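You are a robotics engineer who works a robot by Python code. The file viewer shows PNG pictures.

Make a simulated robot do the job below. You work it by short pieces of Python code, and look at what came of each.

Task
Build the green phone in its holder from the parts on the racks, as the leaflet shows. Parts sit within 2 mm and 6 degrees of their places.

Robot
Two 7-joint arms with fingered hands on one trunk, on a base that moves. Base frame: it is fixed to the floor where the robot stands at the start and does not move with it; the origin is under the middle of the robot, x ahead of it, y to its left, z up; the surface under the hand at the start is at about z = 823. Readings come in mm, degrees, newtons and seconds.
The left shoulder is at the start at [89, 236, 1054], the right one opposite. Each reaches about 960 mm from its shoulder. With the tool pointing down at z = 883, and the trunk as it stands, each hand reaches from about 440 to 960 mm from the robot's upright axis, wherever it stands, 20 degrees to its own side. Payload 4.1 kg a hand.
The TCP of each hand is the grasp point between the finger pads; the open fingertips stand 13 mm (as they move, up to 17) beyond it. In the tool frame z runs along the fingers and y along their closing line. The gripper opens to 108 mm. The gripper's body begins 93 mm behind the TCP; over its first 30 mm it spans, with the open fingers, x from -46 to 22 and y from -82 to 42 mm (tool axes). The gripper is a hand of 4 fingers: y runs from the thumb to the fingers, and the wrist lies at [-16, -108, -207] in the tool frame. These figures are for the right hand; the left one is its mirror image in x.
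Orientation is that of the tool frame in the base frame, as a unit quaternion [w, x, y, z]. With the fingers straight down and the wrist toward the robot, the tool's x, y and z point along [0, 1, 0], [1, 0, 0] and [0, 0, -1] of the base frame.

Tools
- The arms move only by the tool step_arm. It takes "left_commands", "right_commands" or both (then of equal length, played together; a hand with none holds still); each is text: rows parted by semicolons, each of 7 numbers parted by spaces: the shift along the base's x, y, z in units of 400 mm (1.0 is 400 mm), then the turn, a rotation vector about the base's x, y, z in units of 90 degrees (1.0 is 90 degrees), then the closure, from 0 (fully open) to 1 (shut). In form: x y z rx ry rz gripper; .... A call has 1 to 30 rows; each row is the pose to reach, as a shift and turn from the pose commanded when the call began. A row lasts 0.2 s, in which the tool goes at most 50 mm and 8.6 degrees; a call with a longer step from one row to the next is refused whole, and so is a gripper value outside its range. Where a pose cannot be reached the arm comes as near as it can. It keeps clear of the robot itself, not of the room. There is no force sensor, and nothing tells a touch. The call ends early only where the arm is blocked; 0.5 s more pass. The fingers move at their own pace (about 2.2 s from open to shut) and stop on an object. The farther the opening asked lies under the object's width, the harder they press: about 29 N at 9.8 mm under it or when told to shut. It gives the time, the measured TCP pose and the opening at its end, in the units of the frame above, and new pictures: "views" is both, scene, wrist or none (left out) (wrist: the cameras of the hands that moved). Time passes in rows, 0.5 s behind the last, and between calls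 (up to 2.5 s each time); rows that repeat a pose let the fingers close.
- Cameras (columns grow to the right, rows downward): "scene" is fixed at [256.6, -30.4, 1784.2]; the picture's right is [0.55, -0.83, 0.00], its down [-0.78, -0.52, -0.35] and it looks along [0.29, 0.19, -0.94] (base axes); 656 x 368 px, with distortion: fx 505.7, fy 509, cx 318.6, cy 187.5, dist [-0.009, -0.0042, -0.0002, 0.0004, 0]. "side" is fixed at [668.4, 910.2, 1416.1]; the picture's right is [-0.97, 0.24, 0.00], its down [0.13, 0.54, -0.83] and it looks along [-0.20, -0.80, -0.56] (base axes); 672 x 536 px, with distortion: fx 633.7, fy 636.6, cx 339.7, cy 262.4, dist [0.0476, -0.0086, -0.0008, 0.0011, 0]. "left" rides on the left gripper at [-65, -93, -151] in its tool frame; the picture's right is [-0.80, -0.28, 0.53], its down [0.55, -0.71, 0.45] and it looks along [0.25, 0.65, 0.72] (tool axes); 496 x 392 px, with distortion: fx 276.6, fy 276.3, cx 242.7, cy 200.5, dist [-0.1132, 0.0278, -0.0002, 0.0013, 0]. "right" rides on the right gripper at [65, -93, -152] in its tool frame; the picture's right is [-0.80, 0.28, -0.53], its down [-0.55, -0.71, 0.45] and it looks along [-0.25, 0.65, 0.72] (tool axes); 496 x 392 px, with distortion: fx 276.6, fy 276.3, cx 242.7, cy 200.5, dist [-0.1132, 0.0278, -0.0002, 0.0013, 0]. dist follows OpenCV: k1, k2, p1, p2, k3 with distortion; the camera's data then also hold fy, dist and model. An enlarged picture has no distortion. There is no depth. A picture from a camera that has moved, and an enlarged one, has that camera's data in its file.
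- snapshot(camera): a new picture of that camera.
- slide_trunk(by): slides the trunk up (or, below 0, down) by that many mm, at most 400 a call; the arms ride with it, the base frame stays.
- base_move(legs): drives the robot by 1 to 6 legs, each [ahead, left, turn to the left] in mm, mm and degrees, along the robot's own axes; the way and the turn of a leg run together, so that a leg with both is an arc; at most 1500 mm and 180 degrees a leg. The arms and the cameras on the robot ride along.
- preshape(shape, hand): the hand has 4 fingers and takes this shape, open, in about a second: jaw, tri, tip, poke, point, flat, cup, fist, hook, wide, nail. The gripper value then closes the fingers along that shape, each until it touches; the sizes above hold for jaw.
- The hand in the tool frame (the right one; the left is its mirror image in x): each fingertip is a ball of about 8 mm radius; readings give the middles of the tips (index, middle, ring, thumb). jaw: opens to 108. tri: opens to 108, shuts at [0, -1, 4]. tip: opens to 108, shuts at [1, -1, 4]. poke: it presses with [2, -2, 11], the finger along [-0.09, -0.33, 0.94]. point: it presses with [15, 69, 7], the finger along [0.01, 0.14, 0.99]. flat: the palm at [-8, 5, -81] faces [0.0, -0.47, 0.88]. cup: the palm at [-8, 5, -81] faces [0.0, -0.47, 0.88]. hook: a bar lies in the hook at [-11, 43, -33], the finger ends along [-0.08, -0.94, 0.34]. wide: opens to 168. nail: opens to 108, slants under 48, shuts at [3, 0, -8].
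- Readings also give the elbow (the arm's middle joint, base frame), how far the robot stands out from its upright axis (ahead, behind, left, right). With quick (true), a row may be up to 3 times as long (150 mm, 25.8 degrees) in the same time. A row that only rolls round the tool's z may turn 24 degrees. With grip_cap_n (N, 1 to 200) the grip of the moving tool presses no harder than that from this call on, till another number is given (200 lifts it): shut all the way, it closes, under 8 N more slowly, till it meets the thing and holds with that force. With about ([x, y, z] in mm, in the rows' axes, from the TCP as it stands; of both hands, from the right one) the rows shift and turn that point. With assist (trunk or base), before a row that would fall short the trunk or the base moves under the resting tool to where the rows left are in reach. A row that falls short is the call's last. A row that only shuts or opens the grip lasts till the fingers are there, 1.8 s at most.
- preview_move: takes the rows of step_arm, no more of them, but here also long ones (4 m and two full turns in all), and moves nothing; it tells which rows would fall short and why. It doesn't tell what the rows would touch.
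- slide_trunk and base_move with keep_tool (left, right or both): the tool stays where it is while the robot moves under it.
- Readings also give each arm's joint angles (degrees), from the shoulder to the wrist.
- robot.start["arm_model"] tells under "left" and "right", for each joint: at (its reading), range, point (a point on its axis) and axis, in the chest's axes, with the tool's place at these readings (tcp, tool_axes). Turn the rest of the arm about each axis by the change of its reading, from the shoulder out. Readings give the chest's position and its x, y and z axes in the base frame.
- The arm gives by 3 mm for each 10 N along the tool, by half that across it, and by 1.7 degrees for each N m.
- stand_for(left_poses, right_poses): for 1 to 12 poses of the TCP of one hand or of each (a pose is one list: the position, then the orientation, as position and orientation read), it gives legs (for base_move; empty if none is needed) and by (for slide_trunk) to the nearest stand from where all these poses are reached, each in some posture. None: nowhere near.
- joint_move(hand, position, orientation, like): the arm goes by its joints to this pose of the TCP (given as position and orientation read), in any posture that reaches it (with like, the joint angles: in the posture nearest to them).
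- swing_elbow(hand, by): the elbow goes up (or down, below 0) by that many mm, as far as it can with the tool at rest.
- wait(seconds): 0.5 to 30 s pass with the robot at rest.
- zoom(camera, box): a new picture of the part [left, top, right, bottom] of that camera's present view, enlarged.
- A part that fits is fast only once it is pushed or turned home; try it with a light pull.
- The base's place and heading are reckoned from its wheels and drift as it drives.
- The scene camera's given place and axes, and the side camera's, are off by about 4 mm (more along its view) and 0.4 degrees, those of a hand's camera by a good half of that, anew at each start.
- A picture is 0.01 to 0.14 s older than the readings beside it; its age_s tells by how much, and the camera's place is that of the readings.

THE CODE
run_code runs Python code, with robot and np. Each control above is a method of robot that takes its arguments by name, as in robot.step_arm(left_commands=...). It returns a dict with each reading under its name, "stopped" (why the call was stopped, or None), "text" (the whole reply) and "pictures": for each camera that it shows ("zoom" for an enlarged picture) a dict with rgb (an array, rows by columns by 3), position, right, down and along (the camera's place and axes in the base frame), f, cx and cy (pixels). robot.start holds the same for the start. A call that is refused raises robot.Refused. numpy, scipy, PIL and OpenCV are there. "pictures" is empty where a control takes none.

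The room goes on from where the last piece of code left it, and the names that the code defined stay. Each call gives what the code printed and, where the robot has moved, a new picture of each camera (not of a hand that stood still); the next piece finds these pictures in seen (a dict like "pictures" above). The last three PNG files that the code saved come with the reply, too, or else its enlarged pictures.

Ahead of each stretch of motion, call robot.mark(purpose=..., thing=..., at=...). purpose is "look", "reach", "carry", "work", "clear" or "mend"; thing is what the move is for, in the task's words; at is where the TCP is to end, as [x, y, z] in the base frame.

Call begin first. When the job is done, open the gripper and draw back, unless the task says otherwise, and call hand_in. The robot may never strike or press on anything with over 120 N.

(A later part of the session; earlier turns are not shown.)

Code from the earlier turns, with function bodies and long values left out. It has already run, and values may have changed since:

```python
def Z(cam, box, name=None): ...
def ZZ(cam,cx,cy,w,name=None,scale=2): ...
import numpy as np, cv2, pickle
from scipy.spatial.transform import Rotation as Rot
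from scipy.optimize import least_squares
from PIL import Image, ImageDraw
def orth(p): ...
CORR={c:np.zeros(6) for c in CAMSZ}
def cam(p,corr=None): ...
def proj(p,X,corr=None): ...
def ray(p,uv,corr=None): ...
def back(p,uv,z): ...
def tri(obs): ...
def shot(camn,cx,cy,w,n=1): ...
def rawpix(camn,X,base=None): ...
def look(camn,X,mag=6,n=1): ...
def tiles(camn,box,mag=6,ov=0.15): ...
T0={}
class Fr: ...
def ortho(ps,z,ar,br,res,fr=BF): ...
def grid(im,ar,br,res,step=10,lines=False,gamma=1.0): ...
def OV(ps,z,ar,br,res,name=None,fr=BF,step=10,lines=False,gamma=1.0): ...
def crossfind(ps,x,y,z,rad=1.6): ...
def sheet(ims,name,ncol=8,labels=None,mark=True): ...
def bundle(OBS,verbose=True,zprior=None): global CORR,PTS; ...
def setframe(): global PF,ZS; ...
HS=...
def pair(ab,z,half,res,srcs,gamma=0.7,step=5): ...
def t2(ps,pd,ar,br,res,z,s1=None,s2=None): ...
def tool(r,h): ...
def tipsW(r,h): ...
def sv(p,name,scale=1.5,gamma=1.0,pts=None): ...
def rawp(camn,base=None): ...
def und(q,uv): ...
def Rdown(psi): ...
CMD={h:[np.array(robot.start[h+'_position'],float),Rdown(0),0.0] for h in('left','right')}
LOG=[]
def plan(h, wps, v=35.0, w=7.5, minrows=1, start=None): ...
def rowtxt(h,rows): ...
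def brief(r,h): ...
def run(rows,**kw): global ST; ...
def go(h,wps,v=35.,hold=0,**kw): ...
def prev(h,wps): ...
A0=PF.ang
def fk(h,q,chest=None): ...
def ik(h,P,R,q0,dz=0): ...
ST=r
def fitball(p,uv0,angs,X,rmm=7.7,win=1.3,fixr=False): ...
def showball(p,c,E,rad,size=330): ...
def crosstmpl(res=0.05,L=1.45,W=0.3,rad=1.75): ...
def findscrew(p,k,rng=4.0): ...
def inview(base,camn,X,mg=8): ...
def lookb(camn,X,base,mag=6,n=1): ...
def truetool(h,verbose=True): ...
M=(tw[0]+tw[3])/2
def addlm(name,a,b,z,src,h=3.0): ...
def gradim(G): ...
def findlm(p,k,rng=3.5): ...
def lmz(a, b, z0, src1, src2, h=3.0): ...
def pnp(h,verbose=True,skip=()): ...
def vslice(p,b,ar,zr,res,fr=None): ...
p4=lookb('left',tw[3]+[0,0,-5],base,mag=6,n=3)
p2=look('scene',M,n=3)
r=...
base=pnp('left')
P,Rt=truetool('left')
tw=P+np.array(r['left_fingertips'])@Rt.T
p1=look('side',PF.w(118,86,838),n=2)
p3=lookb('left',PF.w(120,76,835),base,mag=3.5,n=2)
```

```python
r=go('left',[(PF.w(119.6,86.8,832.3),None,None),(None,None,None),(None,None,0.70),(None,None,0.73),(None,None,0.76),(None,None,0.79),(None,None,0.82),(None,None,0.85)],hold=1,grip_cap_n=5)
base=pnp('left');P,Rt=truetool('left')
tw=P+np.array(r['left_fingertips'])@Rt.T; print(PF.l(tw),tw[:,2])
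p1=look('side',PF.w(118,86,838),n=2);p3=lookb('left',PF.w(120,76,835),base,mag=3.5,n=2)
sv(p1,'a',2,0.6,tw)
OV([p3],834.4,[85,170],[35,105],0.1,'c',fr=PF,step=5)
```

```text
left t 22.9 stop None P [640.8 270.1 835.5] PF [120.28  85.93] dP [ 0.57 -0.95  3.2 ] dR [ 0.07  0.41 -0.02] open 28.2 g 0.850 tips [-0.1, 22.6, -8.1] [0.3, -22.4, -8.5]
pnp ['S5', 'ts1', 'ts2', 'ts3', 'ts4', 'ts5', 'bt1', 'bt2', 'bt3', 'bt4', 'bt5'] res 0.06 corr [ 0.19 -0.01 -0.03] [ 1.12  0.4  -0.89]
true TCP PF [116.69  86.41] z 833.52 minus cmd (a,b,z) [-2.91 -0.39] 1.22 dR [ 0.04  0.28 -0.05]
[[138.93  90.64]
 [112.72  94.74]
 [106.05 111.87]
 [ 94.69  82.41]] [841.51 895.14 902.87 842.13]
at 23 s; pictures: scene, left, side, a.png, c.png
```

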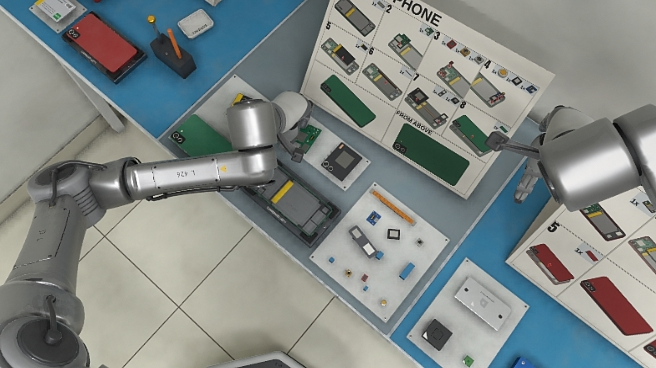

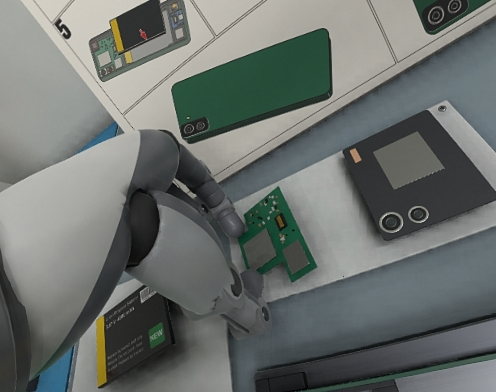

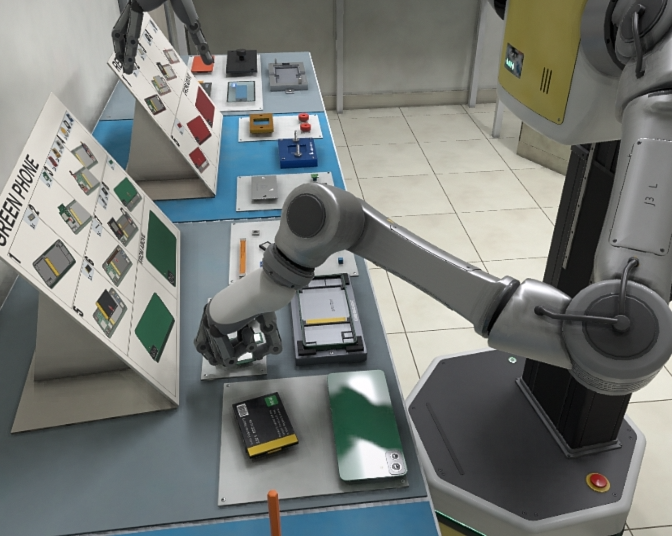

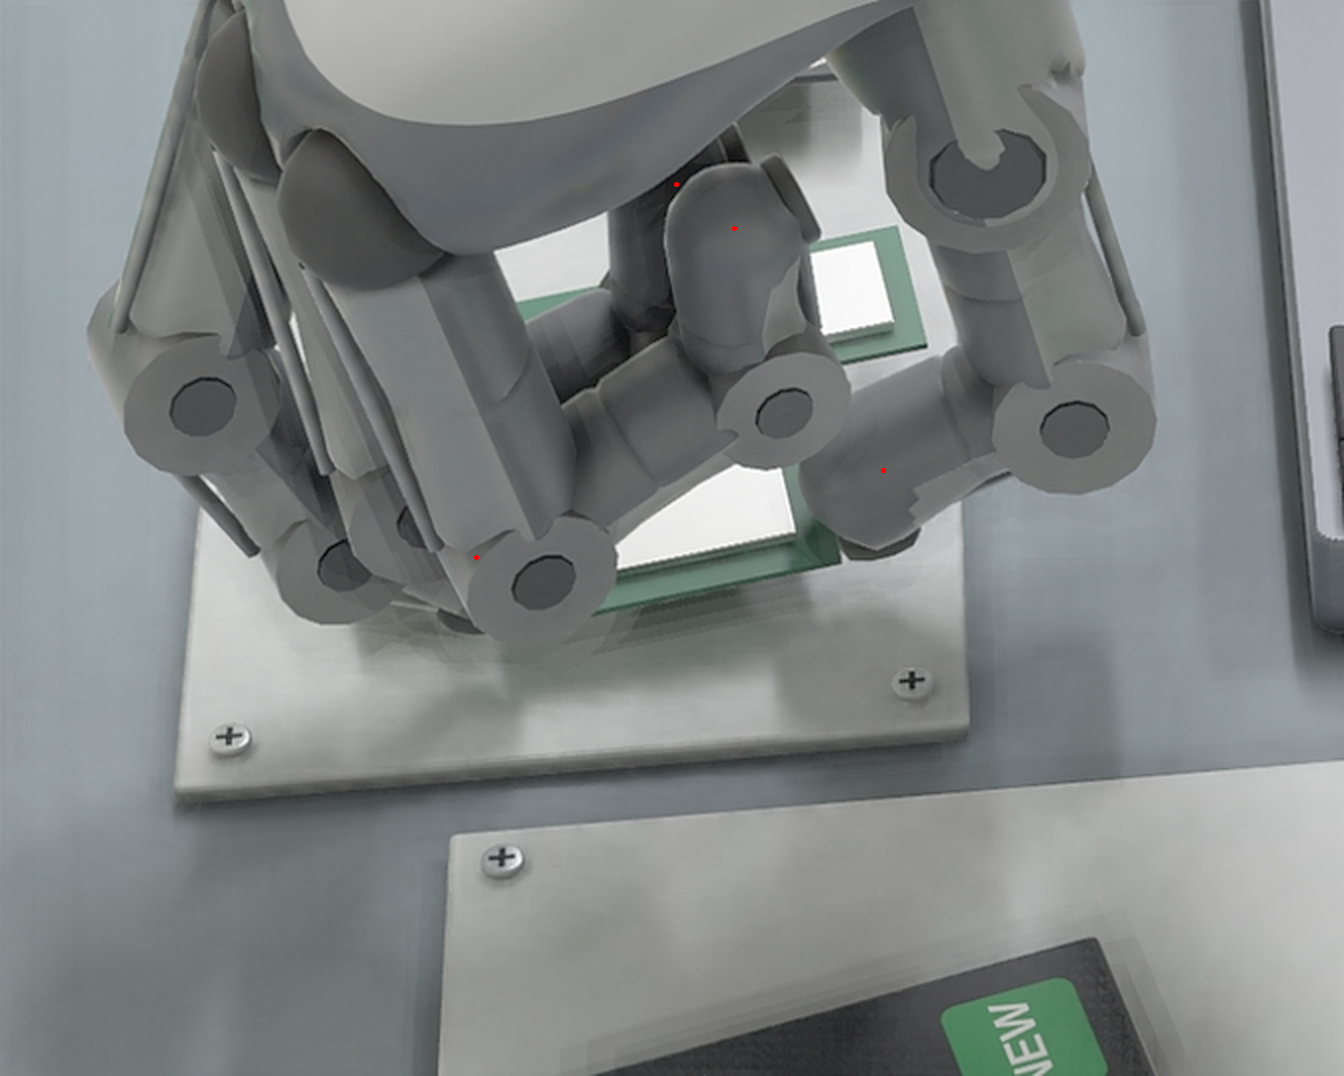

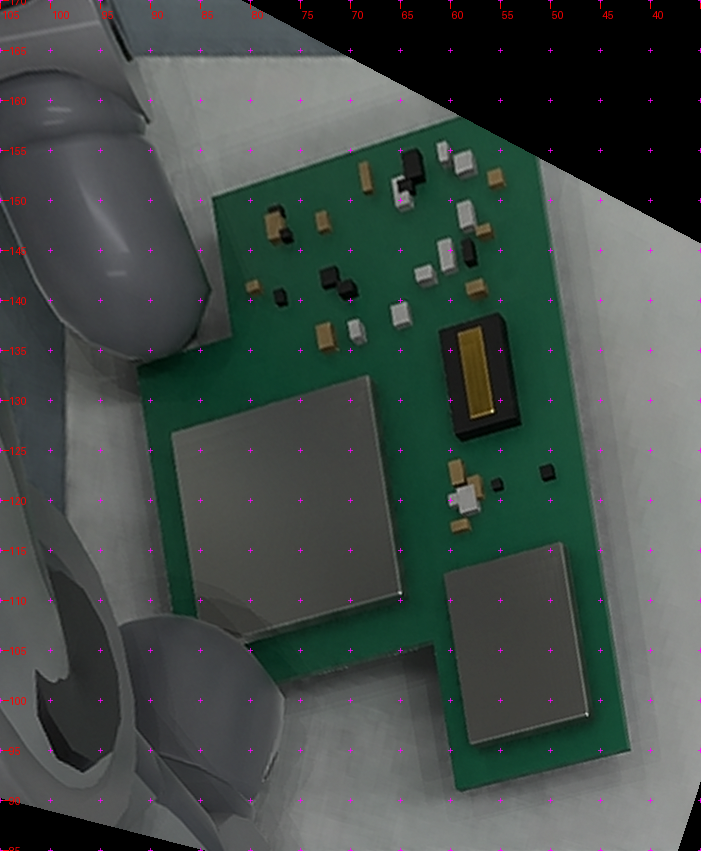

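```python
G=([80,175],[-75,110],0.14,835)
sc=[(441,90),(450,549),(321,551),(319,446),(124,450),(120,199),(197,197),(196,95),(144,258),(299,255),(302,409),(146,412),(335,404),(425,402),(426,522),(337,524),(370,243),(387,243),(387,304),(370,304)]
sd=[(436,89),(445,547),(316,549),(315,444),(121,447),(117,198),(194,196),(193,94),(156,260),(311,257),(313,411),(158,414),(347,406),(435,404),(437,524),(349,526),(383,245),(400,245),(400,305),(383,305)]
Q=np.array([t2(a,b,*G)[:3] for a,b in zip(sc,sd)])
Rz=lambda d: Rot.from_euler('z',d,degrees=True).as_matrix()
Q2=(Q-[130.2,70.3,833.6])@Rz(1.1); print(Q2)
def loop(pts,z=None):
    pts=[np.array(list(p)+([z] if z is not None else []),float) for p in pts]; return [(pts[i],pts[(i+1)%len(pts)]) for i in range(len(pts))]
def rect(a0,a1,b0,b1,z): return loop([(a0,b0),(a1,b0),(a1,b1),(a0,b1)],z)
def circ(a,b,r,z,n=16): return loop([(a+r*np.cos(t),b+r*np.sin(t)) for t in np.arange(n)*2*np.pi/n],z)
def toW(Y): return PF.w(Y[...,0],Y[...,1],Y[...,2])
def posepts(x,Y): return toW(Y@Rot.from_euler('xyz',x[3:6],degrees=True).as_matrix().T+x[:3])
def samples(model,step=0.8,trim=0.5):
    S=[];D=[]
    for A,B in model:
        L=np.linalg.norm(B-A); t=min(trim,L*0.3); n=max(int((L-2*t)/step),1)
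        for s in (np.linspace(t,L-t,n) if n>1 else [L/2]): S.append(A+(B-A)*s/L); D.append((B-A)/L)
    return np.array(S),np.array(D)
def fitpart(model,ps,x0,wins=(1.5,0.8,0.45,0.3),prior=(5,5,5,10,10,10),occ=None,step=0.8,thr=5,verbose=True):
    S,D=samples(model,step); x=np.array(x0,float); x0=x.copy(); ims=[cv2.GaussianBlur(p['rgb'].astype(np.float32)**0.7*5.3,(0,0),0.7) for p in ps]
    for win in wins:
        data=[]
        for p,im in zip(ps,ims):
            X=posepts(x,S); uv=proj(p,X); t=proj(p,posepts(x,S+0.1*D))-uv; n=np.stack([-t[:,1],t[:,0]],1); n/=np.linalg.norm(n,axis=1)[:,None]
            R,C=cam(p); s=p['f']/((X.mean(0)-C)@R[2]); ts=np.arange(-win*s-1,win*s+1.01,0.25)
            pts=(uv[:,None,:]+ts[None,:,None]*n[:,None,:]).astype(np.float32); tt=np.stack([n[:,1],-n[:,0]],1)[:,None,:].astype(np.float32)
            pr=sum(cv2.remap(im,pts[...,0]+k*tt[...,0],pts[...,1]+k*tt[...,1],cv2.INTER_LINEAR) for k in(-1,0,1))/3
            gr=np.linalg.norm(pr[:,8:]-pr[:,:-8],axis=2); tm=ts[4:-4]; j=(gr*np.exp(-0.5*(tm/(win*s*1.2))**2)).argmax(1)
            H,W=im.shape[:2]; ok=(gr[np.arange(len(j)),j]>thr)&(j>0)&(j<len(tm)-1)&(uv[:,0]>6)&(uv[:,0]<W-6)&(uv[:,1]>6)&(uv[:,1]<H-6)
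            if occ is not None: ok&=~occluded(C,X,occ)
            data.append((p,ok,uv+tm[j][:,None]*n,n,s))
        def f(x):
            return np.concatenate([(((proj(p,posepts(x,S[ok]))-e[ok])*n[ok]).sum(1)/s/0.08) for p,ok,e,n,s in data]+[(x-x0)/np.array(prior)*3])
        so=least_squares(f,x,loss='cauchy',f_scale=max(1,win*2.5)); x=so.x
    inl=np.abs(so.fun[:-6])<1.5
    if verbose: print('pose',x,'n',[int(d[1].sum()) for d in data],'inl %.2f'%inl.mean())
    return x
def occluded(C,X,caps):
    out=np.zeros(len(X),bool); d=X-C; L=np.linalg.norm(d,axis=1); d=d/L[:,None]
    for c,r in caps:
        t=d@(c-C); out|=(np.linalg.norm(c-C-t[:,None]*d,axis=1)<r)&(t<L)
    return out
def fingercaps(h,P,Rt,r=None):
    r=r or ST; t=np.array(r[h+'_fingertips']); caps=[]; nail=r[h+'_shape']=='nail' and r[h+'_opening']<50
    for i,sg in((0,1),(3,-1)):
        dv=np.array([0,sg*0.88,-0.47]) if nail else np.array([0,sg*0.3,-0.95])
        for s in(0,5,10,15,20): caps.append((P+Rt@(t[i]+dv*s),8.7 if s<15 else 10.5))
        for s in(8,16,24,32,40,50): caps.append((P+Rt@(t[i]+dv*20+[0,0,-s]),11.5))
    return caps
def draw(model,p,x,scale=2,gamma=0.7,crop=None,col=(255,0,0)):
    im=Image.fromarray(sv(p,None,scale,gamma)); d=ImageDraw.Draw(im)
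    for A,B in model:
        u=(proj(p,posepts(x,np.array([A,B])))+.5)*scale-.5; d.line(list(u.ravel()),fill=col)
    if crop:
        c=(proj(p,posepts(x,np.zeros(3)))+.5)*scale; im=im.crop([int(c[0]-crop[0]/2),int(c[1]-crop[1]/2),int(c[0]-crop[0]/2)+crop[0],int(c[1]-crop[1]/2)+crop[1]])
    return np.array(im)
def drawall(model,ps,x,name,mm=80,size=480,gamma=0.7):
    out=[]
    for p in ps:
        R,C=cam(p); s=p['f']/((posepts(x,np.zeros(3))-C)@R[2]); out.append(draw(model,p,x,size/mm/s,gamma,(size,size)))
    Image.fromarray(np.hstack(out)).save(name+'.png')
def pickfit(Y,obs,x0):
    def f(x): return np.concatenate([proj(p,posepts(x,np.array(y,float)))-uv for y,(p,uv) in zip(Y,obs)])
    return least_squares(f,x0).x
```

```text
[[ 31.98 -22.5    0.92]
 [-32.26 -22.53   0.9 ]
 [-32.19  -4.46   0.9 ]
 [-17.5   -4.49   0.99]
 [-17.47  22.8    1.05]
 [ 17.53  22.68   1.1 ]
 [ 17.6   11.89   1.1 ]
 [ 31.89  11.76   1.1 ]
 [  8.61  18.96   2.55]
 [  8.62  -2.72   2.54]
 [-12.89  -2.69   2.44]
 [-12.91  19.09   2.54]
 [-12.3   -7.35   2.53]
 [-12.22 -19.88   2.35]
 [-29.01 -19.72   2.43]
 [-29.07  -7.31   2.53]
 [ 10.08 -12.71   2.62]
 [ 10.04 -15.08   2.62]
 [  1.59 -14.92   2.59]
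 [  1.64 -12.54   2.6 ]]
at 23 s; pictures: none, as the robot has not moved
```

```python
MB=loop([(32.1,-22.6),(-32.1,-22.6),(-32.1,-4.6),(-17.4,-4.6),(-17.4,22.6),(17.7,22.6),(17.7,11.7),(32.1,11.7)],1.0)+rect(-12.9,8.85,-2.9,18.95,2.5)+rect(-29.0,-12.1,-20.0,-7.4,2.5)
def bestiles(ts,X,mg=0):
    return [p for p in ts if (lambda u:mg<u[0]<p['rgb'].shape[1]-mg and mg<u[1]<p['rgb'].shape[0]-mg)(proj(p,X))]
ps=bestiles(T0['scene'],PF.w(130,70,834),-60)+bestiles(T0['side'],PF.w(130,70,834),-60)
x=fitpart(MB,ps,[130.2,70.3,833.5,0,0,1.1])
pk=[((32.1,11.7,1),(213,198)),((17.7,11.7,1),(231,337)),((17.7,22.6,1),(138,366)),((-32.1,-22.6,1),(631,750)),((-32.1,-4.6,1),(457,791)),((-17.4,-4.6,1),(434,644))]
x=pickfit([a for a,b in pk],[(p3,proj(p3,PF.w(170-b[1]*.1,105-b[0]*.1,834.4))) for a,b in pk],[122,68,835,-8,0,11]); print(x)
p2=look('scene',PF.w(120,70,836),n=2)
caps=fingercaps('left',P,Rt)
x=fitpart(MB,[p3,p2,p1],x,occ=caps); drawall(MB,[p3,p2,p1],x,'a',90)
XMB=x
```

```text
pose [130.11  70.48 833.65   0.15  -0.11   1.15] n [147, 147, 421, 421, 427, 182] inl 0.92
[120.12  66.9  836.72  -9.47   1.68   9.13]
pose [120.63  67.28 836.08  -9.62   1.51   9.19] n [371, 317, 185] inl 0.87
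at 23 s; pictures: a.png
```

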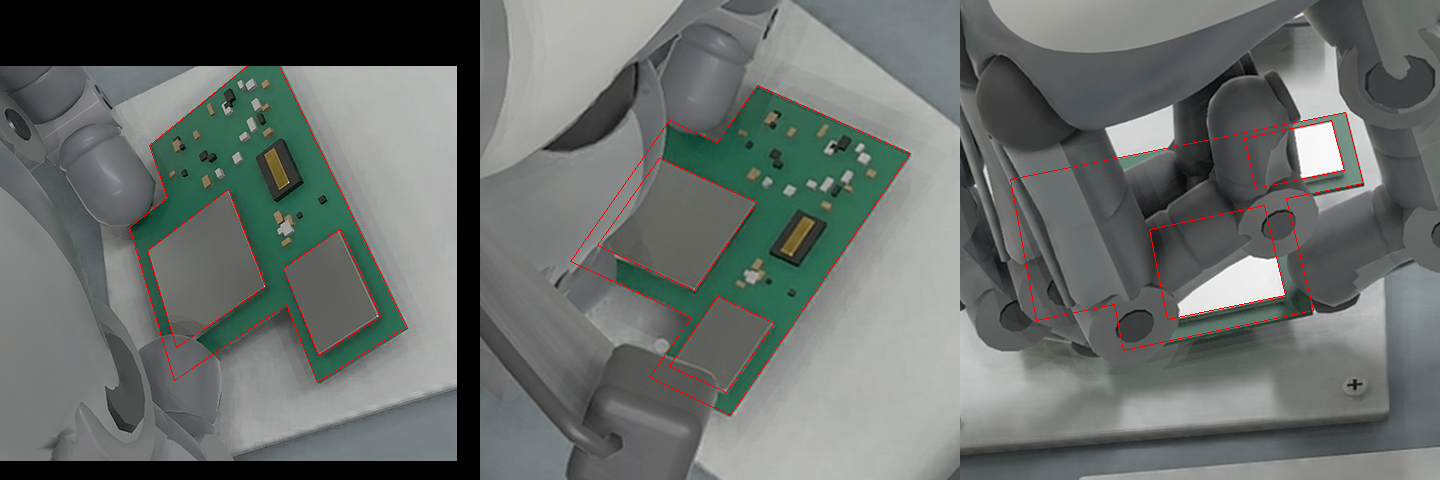

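```python
robot.mark(purpose='carry',thing='main board',at=[float(v) for v in PF.w(0,73,843)])
r=go('left',[(PF.w(119.6,86.8,838),None,None,3),(PF.w(119.6,86.8,862),None,None,8)],hold=0)
def PFpose(x): return PF.w(x[0],x[1],x[2]), Rz(PF.ang)@Rot.from_euler('xyz',x[3:6],degrees=True).as_matrix()
def tox(X,R): return np.r_[PF.l(X),X[2],Rot.from_matrix(Rz(-PF.ang)@R).as_euler('xyz',degrees=True)]
def grasp_of(x,P,Rt): X,R=PFpose(x); return Rt.T@(X-P),Rt.T@R
def pred(gr,P,Rt): return tox(P+Rt@gr[0],Rt@gr[1])
GR=grasp_of(XMB,P,Rt)
def measure(h,model,x0=None,mm=90,mag=3.5,cams=('scene','side'),name='a',**kw):
    global P,Rt,PS,base
    base=pnp(h,**kw);P,Rt=truetool(h)
    if x0 is None: x0=pred(GR,P,Rt)
    X=PFpose(x0)[0]; PS=[lookb(h,X,base,mag=mag,n=2)]+[look(c,X,n=2) for c in cams]
    print('pred',np.array(x0))
    x=fitpart(model,PS,x0,occ=fingercaps(h,P,Rt)); drawall(model,PS,x,name,mm); return x
x=measure('left',MB)
```

```text
left t 24.3 stop None P [639.6 270.7 863.5] PF [119.02  86.37] dP [-0.63 -0.35  1.5 ] dR [ 0.07  0.41 -0.02] open 27.4 g 0.850 tips [-1.9, 21.3, -8.2] [0.3, -22.4, -8.5]
pnp ['S0', 'S5', 'ts1', 'ts2', 'ts3', 'ts4', 'ts5', 'bt1', 'bt2', 'bt3', 'bt4', 'bt5', 'bt7'] res 0.14 corr [-0.01  0.17 -0.03] [1.66 0.85 0.14]
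true TCP PF [116.45  86.41] z 862.25 minus cmd (a,b,z) [-3.15 -0.39] 0.25 dR [0.15 0.14 0.04]
pred [120.42  67.28 864.78  -9.52   1.36   9.28]
pose [119.95  67.41 864.85 -12.77   0.69   6.96] n [110, 118, 133] inl 0.59
at 24 s; pictures: scene, left, side, a.png
```

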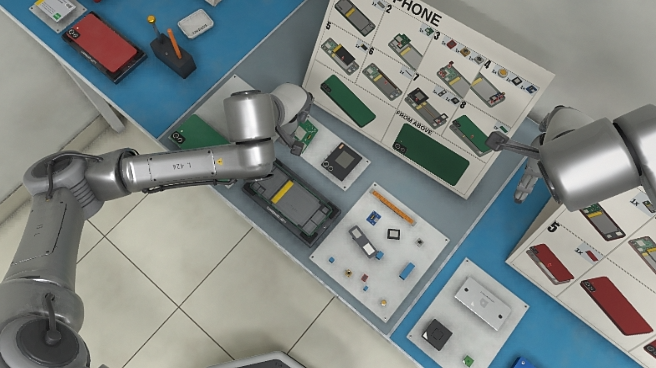

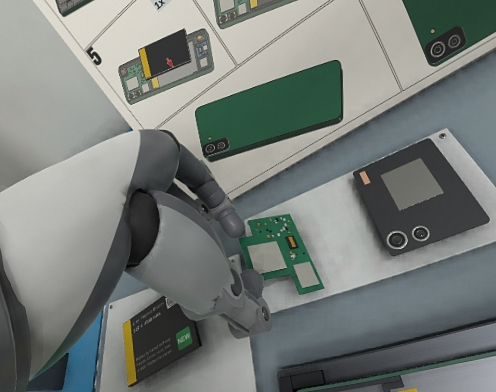

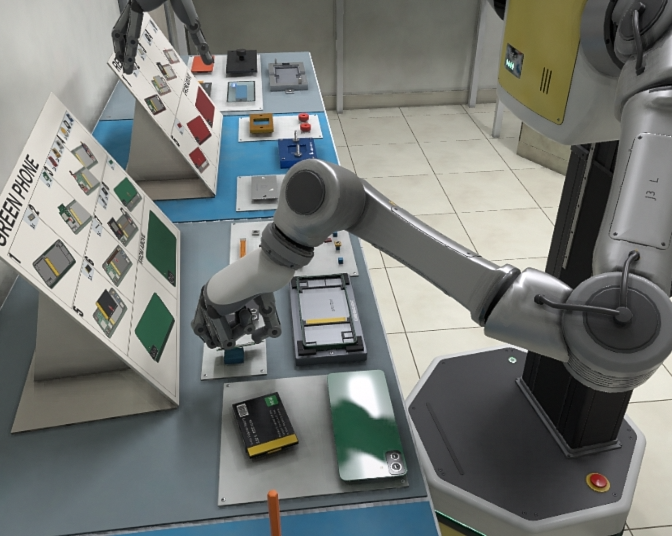

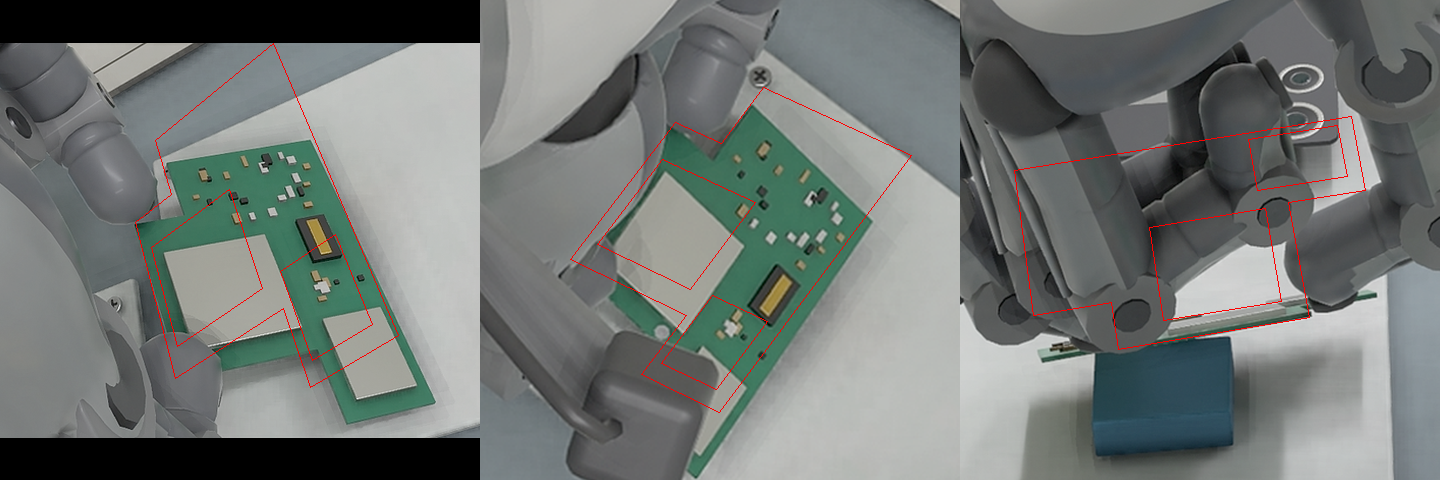

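```python
def edgescore(model,ps,x,occ=None):
    S,D=samples(model,1.5); tot=0
    for p in ps:
        if 'gr' not in p: p['gr']=cv2.GaussianBlur(np.minimum(gradim(p['rgb'].astype(np.float32)),80),(0,0),2)
        X=posepts(x,S); uv=proj(p,X).astype(np.float32); v=cv2.remap(p['gr'],uv[None,:,0],uv[None,:,1],cv2.INTER_LINEAR)[0]
        if occ is not None: v=v*~occluded(cam(p)[1],X,occ)
        tot+=v.mean()
    return tot
def hinge(x,piv,deg,axis='x'):
    X,R=PFpose(x); R2=R@Rot.from_euler(axis,deg,degrees=True).as_matrix(); return tox(X+R@piv-R2@piv,R2)
xp=pred(GR,P,Rt); caps=fingercaps('left',P,Rt)
c=[(edgescore(MB,PS[:2],hinge(xp,np.array([0,pb,pz]),d),caps),d,pb,pz) for d in range(30,70,2) for pb in(18,19,20,21,22) for pz in(0,1.2,2.5)]
_,d,pb,pz=max(c); print(d,pb,pz)
x=fitpart(MB,PS,hinge(xp,np.array([0,pb,pz]),d),occ=caps); drawall(MB,PS,x,'a',90); XMB=x; GR=grasp_of(x,P,Rt)
print(posepts(x,np.array([[32.1,-22.6,0],[-32.1,-22.6,0],[17.7,22.6,0],[-17.4,22.6,0]]))[:,2])
# frame model, measured from top edges
ims=[]
for (a,b) in[(27,70),(-25,66),(28,30),(-28,30)]:
    ims.append(np.vstack([np.array(OV(s,z,[a-11,a+11],[b-15,b+15],0.08,None,fr=PF,step=2,gamma=0.55)) for s,z in((T0['left'],841),(HS['scene'],841),(HS['side'],841))]))
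Image.fromarray(np.hstack(ims)).save('b.png')
R,C=cam(dict(T0['left'][0]),{'left':np.r_[np.radians([0.03,-0.01,0.01]),0.1,-0.01,0.93]}); print(PF.l(C),C[2])
```

```text
48 22 0
pose [119.32  71.78 846.54  38.06  -0.15   8.99] n [377, 312, 258] inl 0.83
[832.69 832.52 860.52 860.43]
[-16.    51.75] 1219.7826125536897
at 24 s; pictures: a.png, b.png
```

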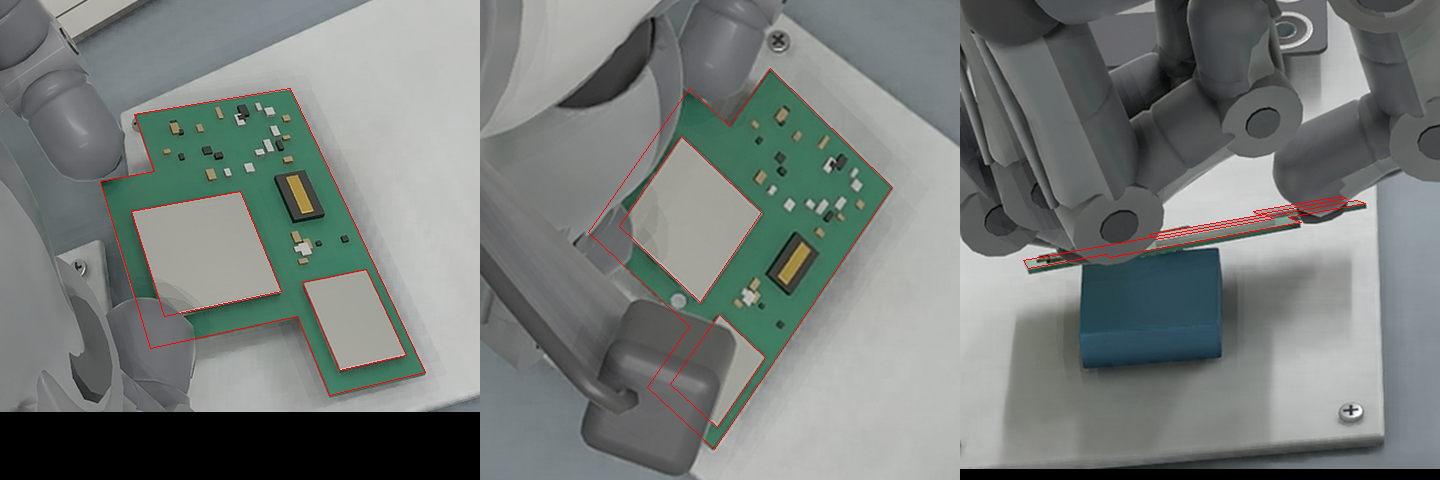

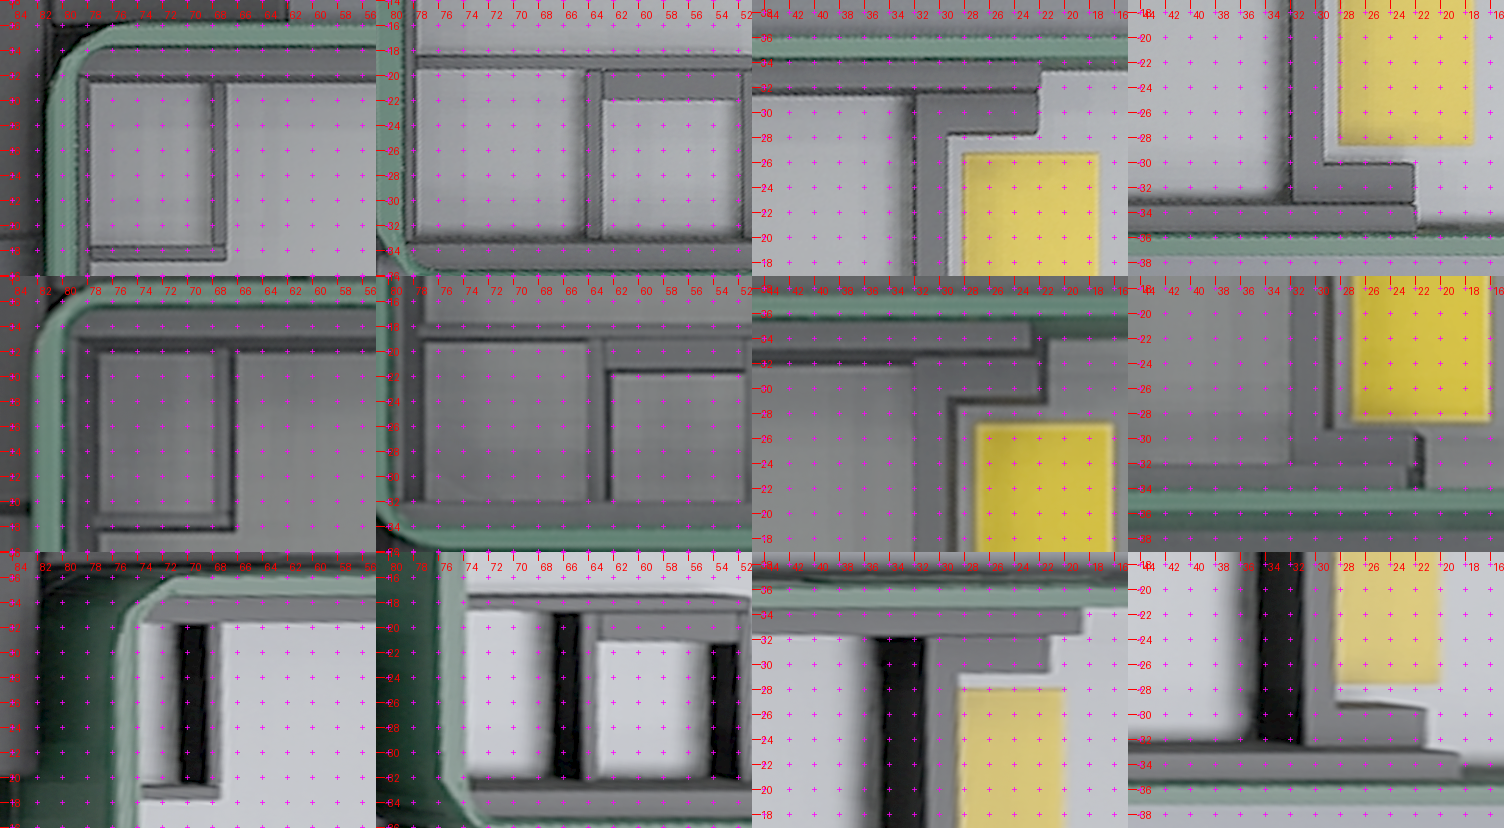

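```python
def cam(p,corr=None):
    R=orth(p); C=np.array(p['position'],float)
    c=p['corr'] if (corr is None and 'corr' in p) else (CORR if corr is None else corr)[p['cam']]
    return Rot.from_rotvec(c[:3]).as_matrix()@R, C+R.T@c[3:6]
for p in T0['left']: p['corr']=np.r_[np.radians([0.03,-0.01,0.01]),0.1,-0.01,0.93]
robot.mark(purpose='mend',thing='main board',at=[float(v) for v in PF.w(122,88,834.5)])
r=go('left',[(PF.w(120,87.2,846),None,None,5),(PF.w(120.5,87.5,834.6),None,None,3)],hold=0)
x=measure('left',MB,x0=[121,68,833.7,1,0,9])
```

```text
left t 26.4 stop None P [639.5 270.8 836.2] PF [118.9   86.46] dP [-1.71 -0.83  1.6 ] dR [ 0.07  0.41 -0.02] open 15.2 g 0.850 tips [-2.1, 16.9, -7.1] [-1.0, -15.8, -9.2]
pnp ['S5', 'ts1', 'ts2', 'ts3', 'ts4', 'ts5', 'bt1', 'bt2', 'bt3', 'bt4', 'bt5', 'bt7'] res 0.12 corr [ 0.15 -0.   -0.02] [0.81 0.28 0.64]
true TCP PF [117.1   86.13] z 834.66 minus cmd (a,b,z) [-3.4  -1.37] 0.06 dR [ 0.08  0.37 -0.04]
pred [121.   68.  833.7   1.    0.    9. ]
pose [120.56  68.49 833.58   3.39   1.35   9.12] n [85, 96, 86] inl 0.62
at 26 s; pictures: scene, left, side, a.png
```

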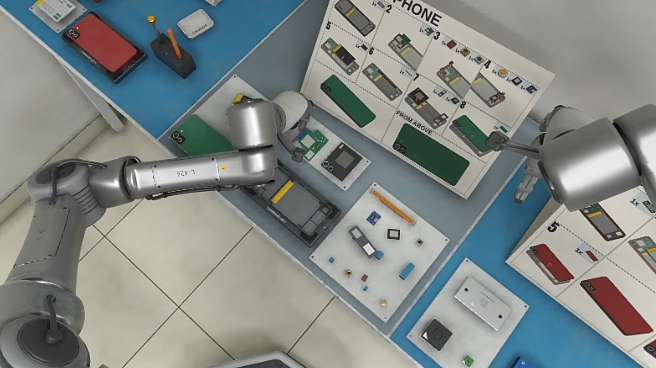

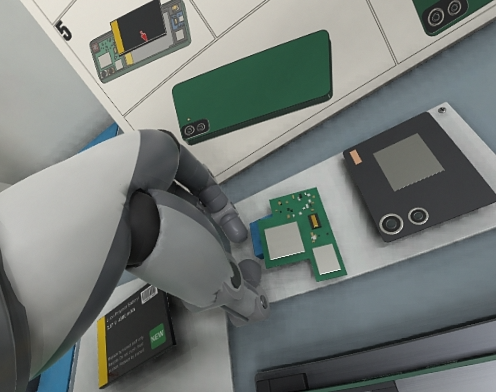

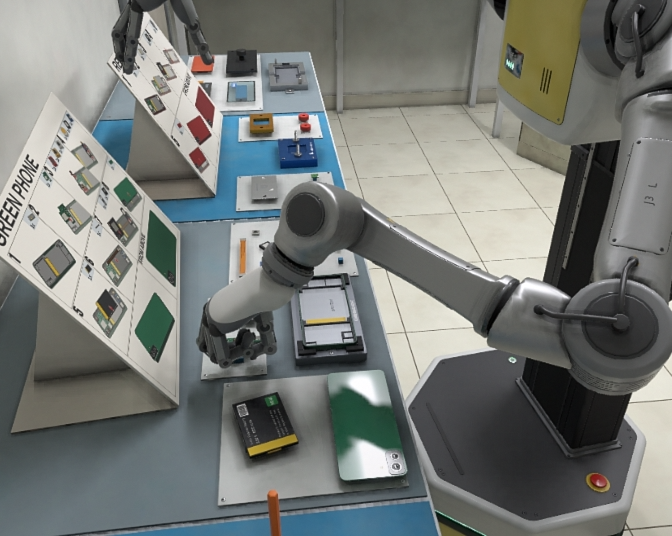

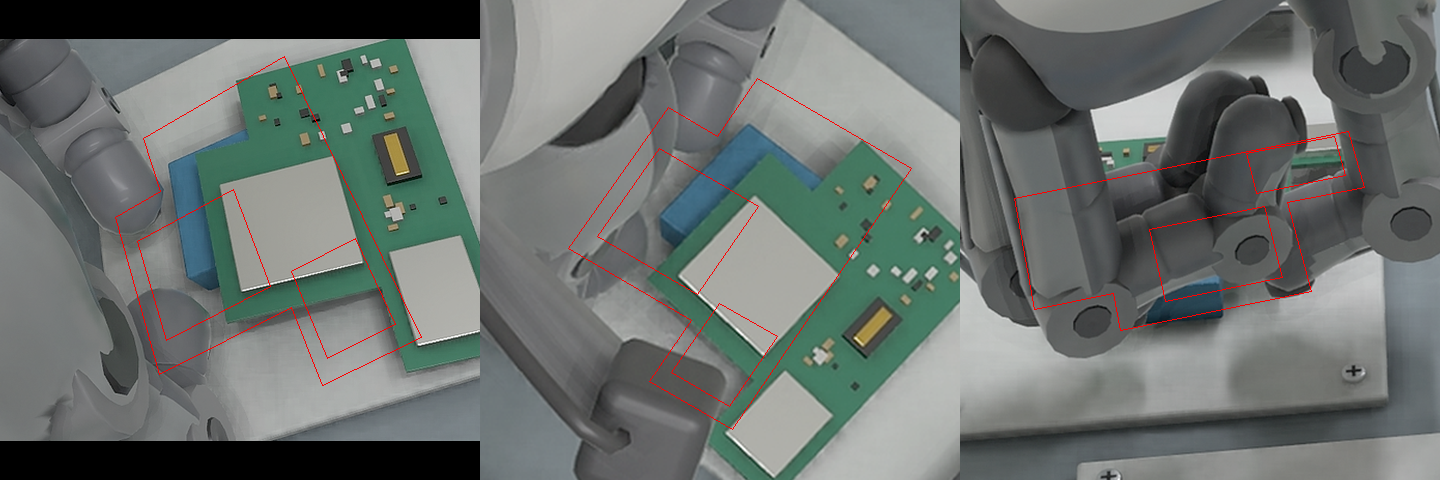

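```python
def disp2uv(ps,x,mm,size,pt):
    i=int(pt[0]//size); p=ps[i]; R,C=cam(p); s=p['f']/((posepts(x,np.zeros(3))-C)@R[2]); k=size/mm/s
    c=(proj(p,posepts(x,np.zeros(3)))+.5)*k; o=np.array([int(c[0]-size/2),int(c[1]-size/2)])
    return p,(np.array([pt[0]-i*size,pt[1]])+o+.5)/k-.5
pk=[((32.1,11.7,1),(237,80)),((17.7,11.7,1),(248,139)),((17.7,22.6,1),(196,152)),((-17.4,22.6,1),(226,322)),((-32.1,-4.6,1),(406,372)),((32.1,11.7,1),(863,142)),((17.7,22.6,1),(766,154)),((-17.4,22.6,1),(649,275)),((17.7,11.7,1),(814,190))]
x1=pickfit([a for a,b in pk],[disp2uv(PS,x,90,480,b) for a,b in pk],[120,50,832,20,0,0]); print(x1)
x=measure('left',MB,x0=x1); XMB=x
print(posepts(x,np.array([[32.1,-22.6,0],[-32.1,-22.6,0],[17.7,22.6,0],[-17.4,22.6,0]]))[:,2])
print(PF.l(posepts(x,np.array([[32.1,-22.6,0],[-32.1,-22.6,0],[17.7,22.6,0],[-17.4,22.6,0]]))))
OV([PS[1]],833.6,[85,170],[15,105],0.1,'b',fr=PF,step=5,gamma=0.7)
```

```text
[120.56  50.13 832.36  17.33   1.22   0.04]
pnp ['S5', 'ts1', 'ts2', 'ts3', 'ts4', 'ts5', 'bt1', 'bt2', 'bt3', 'bt4', 'bt5', 'bt7'] res 0.11 corr [ 0.15 -0.   -0.02] [0.81 0.28 0.64]
true TCP PF [117.1   86.12] z 834.66 minus cmd (a,b,z) [-3.4  -1.38] 0.06 dR [ 0.08  0.37 -0.04]
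pred [120.56  50.13 832.36  17.33   1.22   0.04]
pose [120.93  50.46 831.43  17.29  -0.32  -0.07] n [423, 426, 125] inl 0.83
[824.89 824.54 838.25 838.05]
[[153.04  28.85]
 [ 88.84  28.92]
 [138.62  72.02]
 [103.52  72.06]]
at 26 s; pictures: a.png, b.png
```

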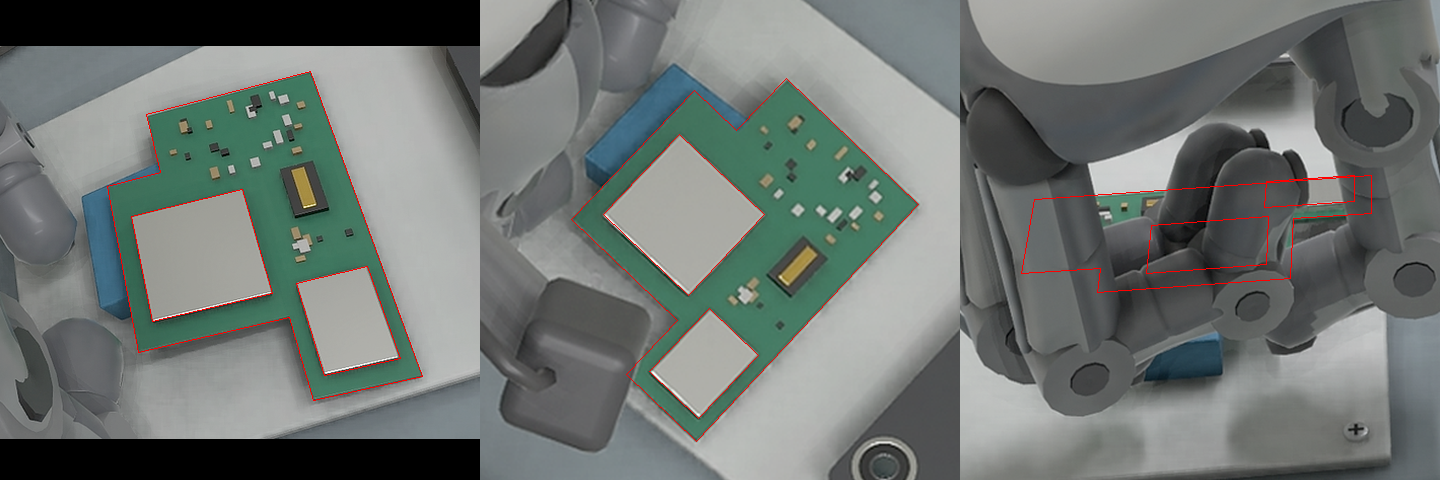

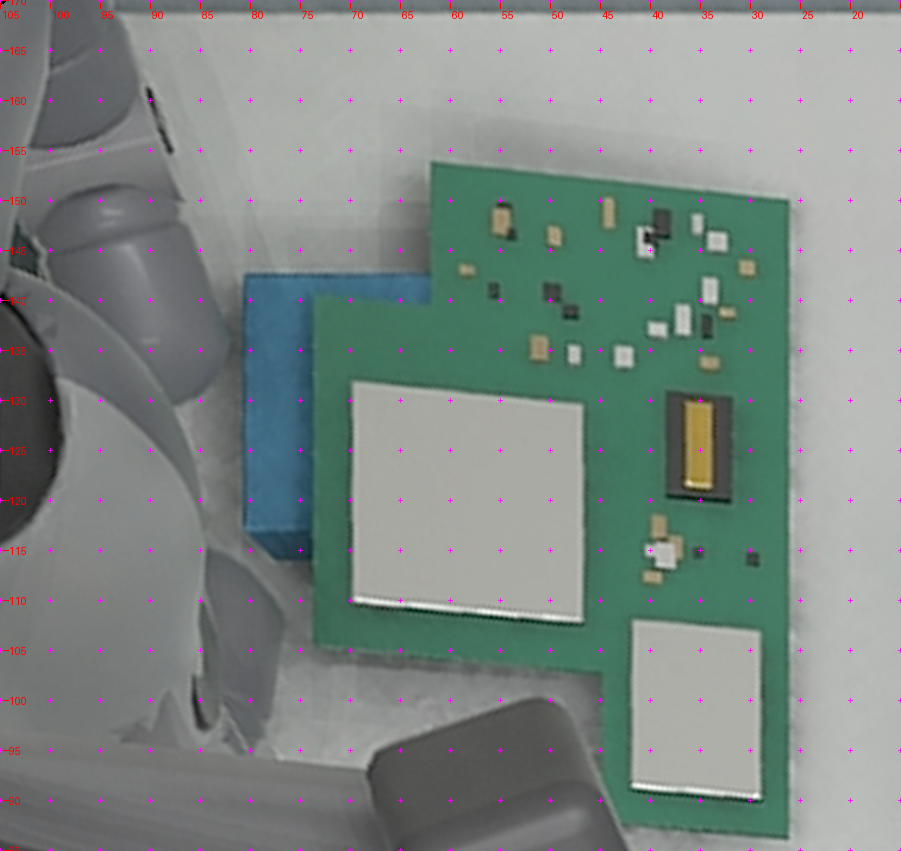

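```python
XB,RB=PFpose(XMB)
Rg=RB@Rdown(-4)
robot.mark(purpose='reach',thing='main board',at=[float(v) for v in XB+RB@[7.3,0.5,9.5]])
up=XB+RB@[7.3,1,52]
prev('left',[(up,Rg,None),(XB+RB@[7.3,1,9],None,None),(PF.w(7,56,880),Rdown(A0-4),None),(PF.w(7,56,850),None,None)])
r=go('left',[(PF.w(121,87.5,848),None,None,7),(up,Rg,None,16)])
r=robot.preshape(shape='tri',hand='left'); ST=r; CMD['left'][2]=0.0; brief(r,'left'); print(r['left_fingertips'])
r=go('left',[(XB+RB@[10.3,1,30],None,0.42,5)],hold=1)
print(r['left_fingertips'])
base=pnp('left');P,Rt=truetool('left')
tw=P+np.array(r['left_fingertips'])@Rt.T; print((tw-XB)@RB)
M=(tw[0]+tw[3])/2
p1=look('side',M,n=2);p2=look('scene',M,n=2);p3=lookb('left',M,base,mag=2.3,n=2)
sv(p1,'a',2,0.6,tw);sv(p2,'b',2,0.6,tw);sv(p3,'c',2,0.6,tw)
```

```text
every row is in reach
left fingertips at the last pose, as now bent (base frame): [[540.0, 249.0, 858.0], [522.0, 265.0, 902.0], [521.0, 282.0, 910.0], [508.0, 256.0, 860.0]]
left t 28.2 stop None P [642.4 217.6 883. ] PF [128.52  34.05] dP [ 0.33 -1.96  1.58] dR [-0.13 -0.06 -0.04] open 15.8 g 0.850 tips [-2.0, 16.2, -7.1] [-1.0, -15.8, -9.2]
left t 29.1 stop None P [642.5 217.7 882.8] PF [128.6   34.17] dP [ 0.43 -1.86  1.38] dR [-0.27  0.12 -0.02] open 100.0 g 0.000 tips [-8.6, 61.3, 3.7] [6.3, -60.9, 1.9]
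[[-8.6, 61.3, 3.7], [10.1, 52.8, 4.4], [26.6, -8.4, -60.1], [6.3, -60.9, 1.9]]
left t 30.9 stop None P [646.1 225.2 861.7] PF [131.22  42.06] dP [ 0.11 -0.44  1.27] dR [-0.27  0.12 -0.02] open 64.2 g 0.420 tips [-8.8, 39.6, 5.5] [3.7, -39.9, 2.9]
[[-8.8, 39.6, 5.5], [9.8, 38.6, 3.6], [26.6, -8.4, -60.1], [3.7, -39.9, 2.9]]
pnp ['S0', 'S4', 'S5', 'S6', 'S7', 'ts1', 'ts2', 'ts3', 'ts4', 'ts5', 'bt5', 'bt6'] res 0.19 corr [ 0.15  0.14 -0.01] [ 1.11 -1.47 -0.02]
true TCP PF [129.67  42.18] z 860.92 minus cmd (a,b,z) [-1.39 -0.3 ] 0.49 dR [-0.12 -0.03  0.06]
[[ 47.82 -10.65  25.11]
 [ 48.1    7.98  26.97]
 [  2.33  28.1   90.61]
 [-30.63   7.28  27.64]]
at 31 s; pictures: scene, left, side, a.png, b.png, c.png
```

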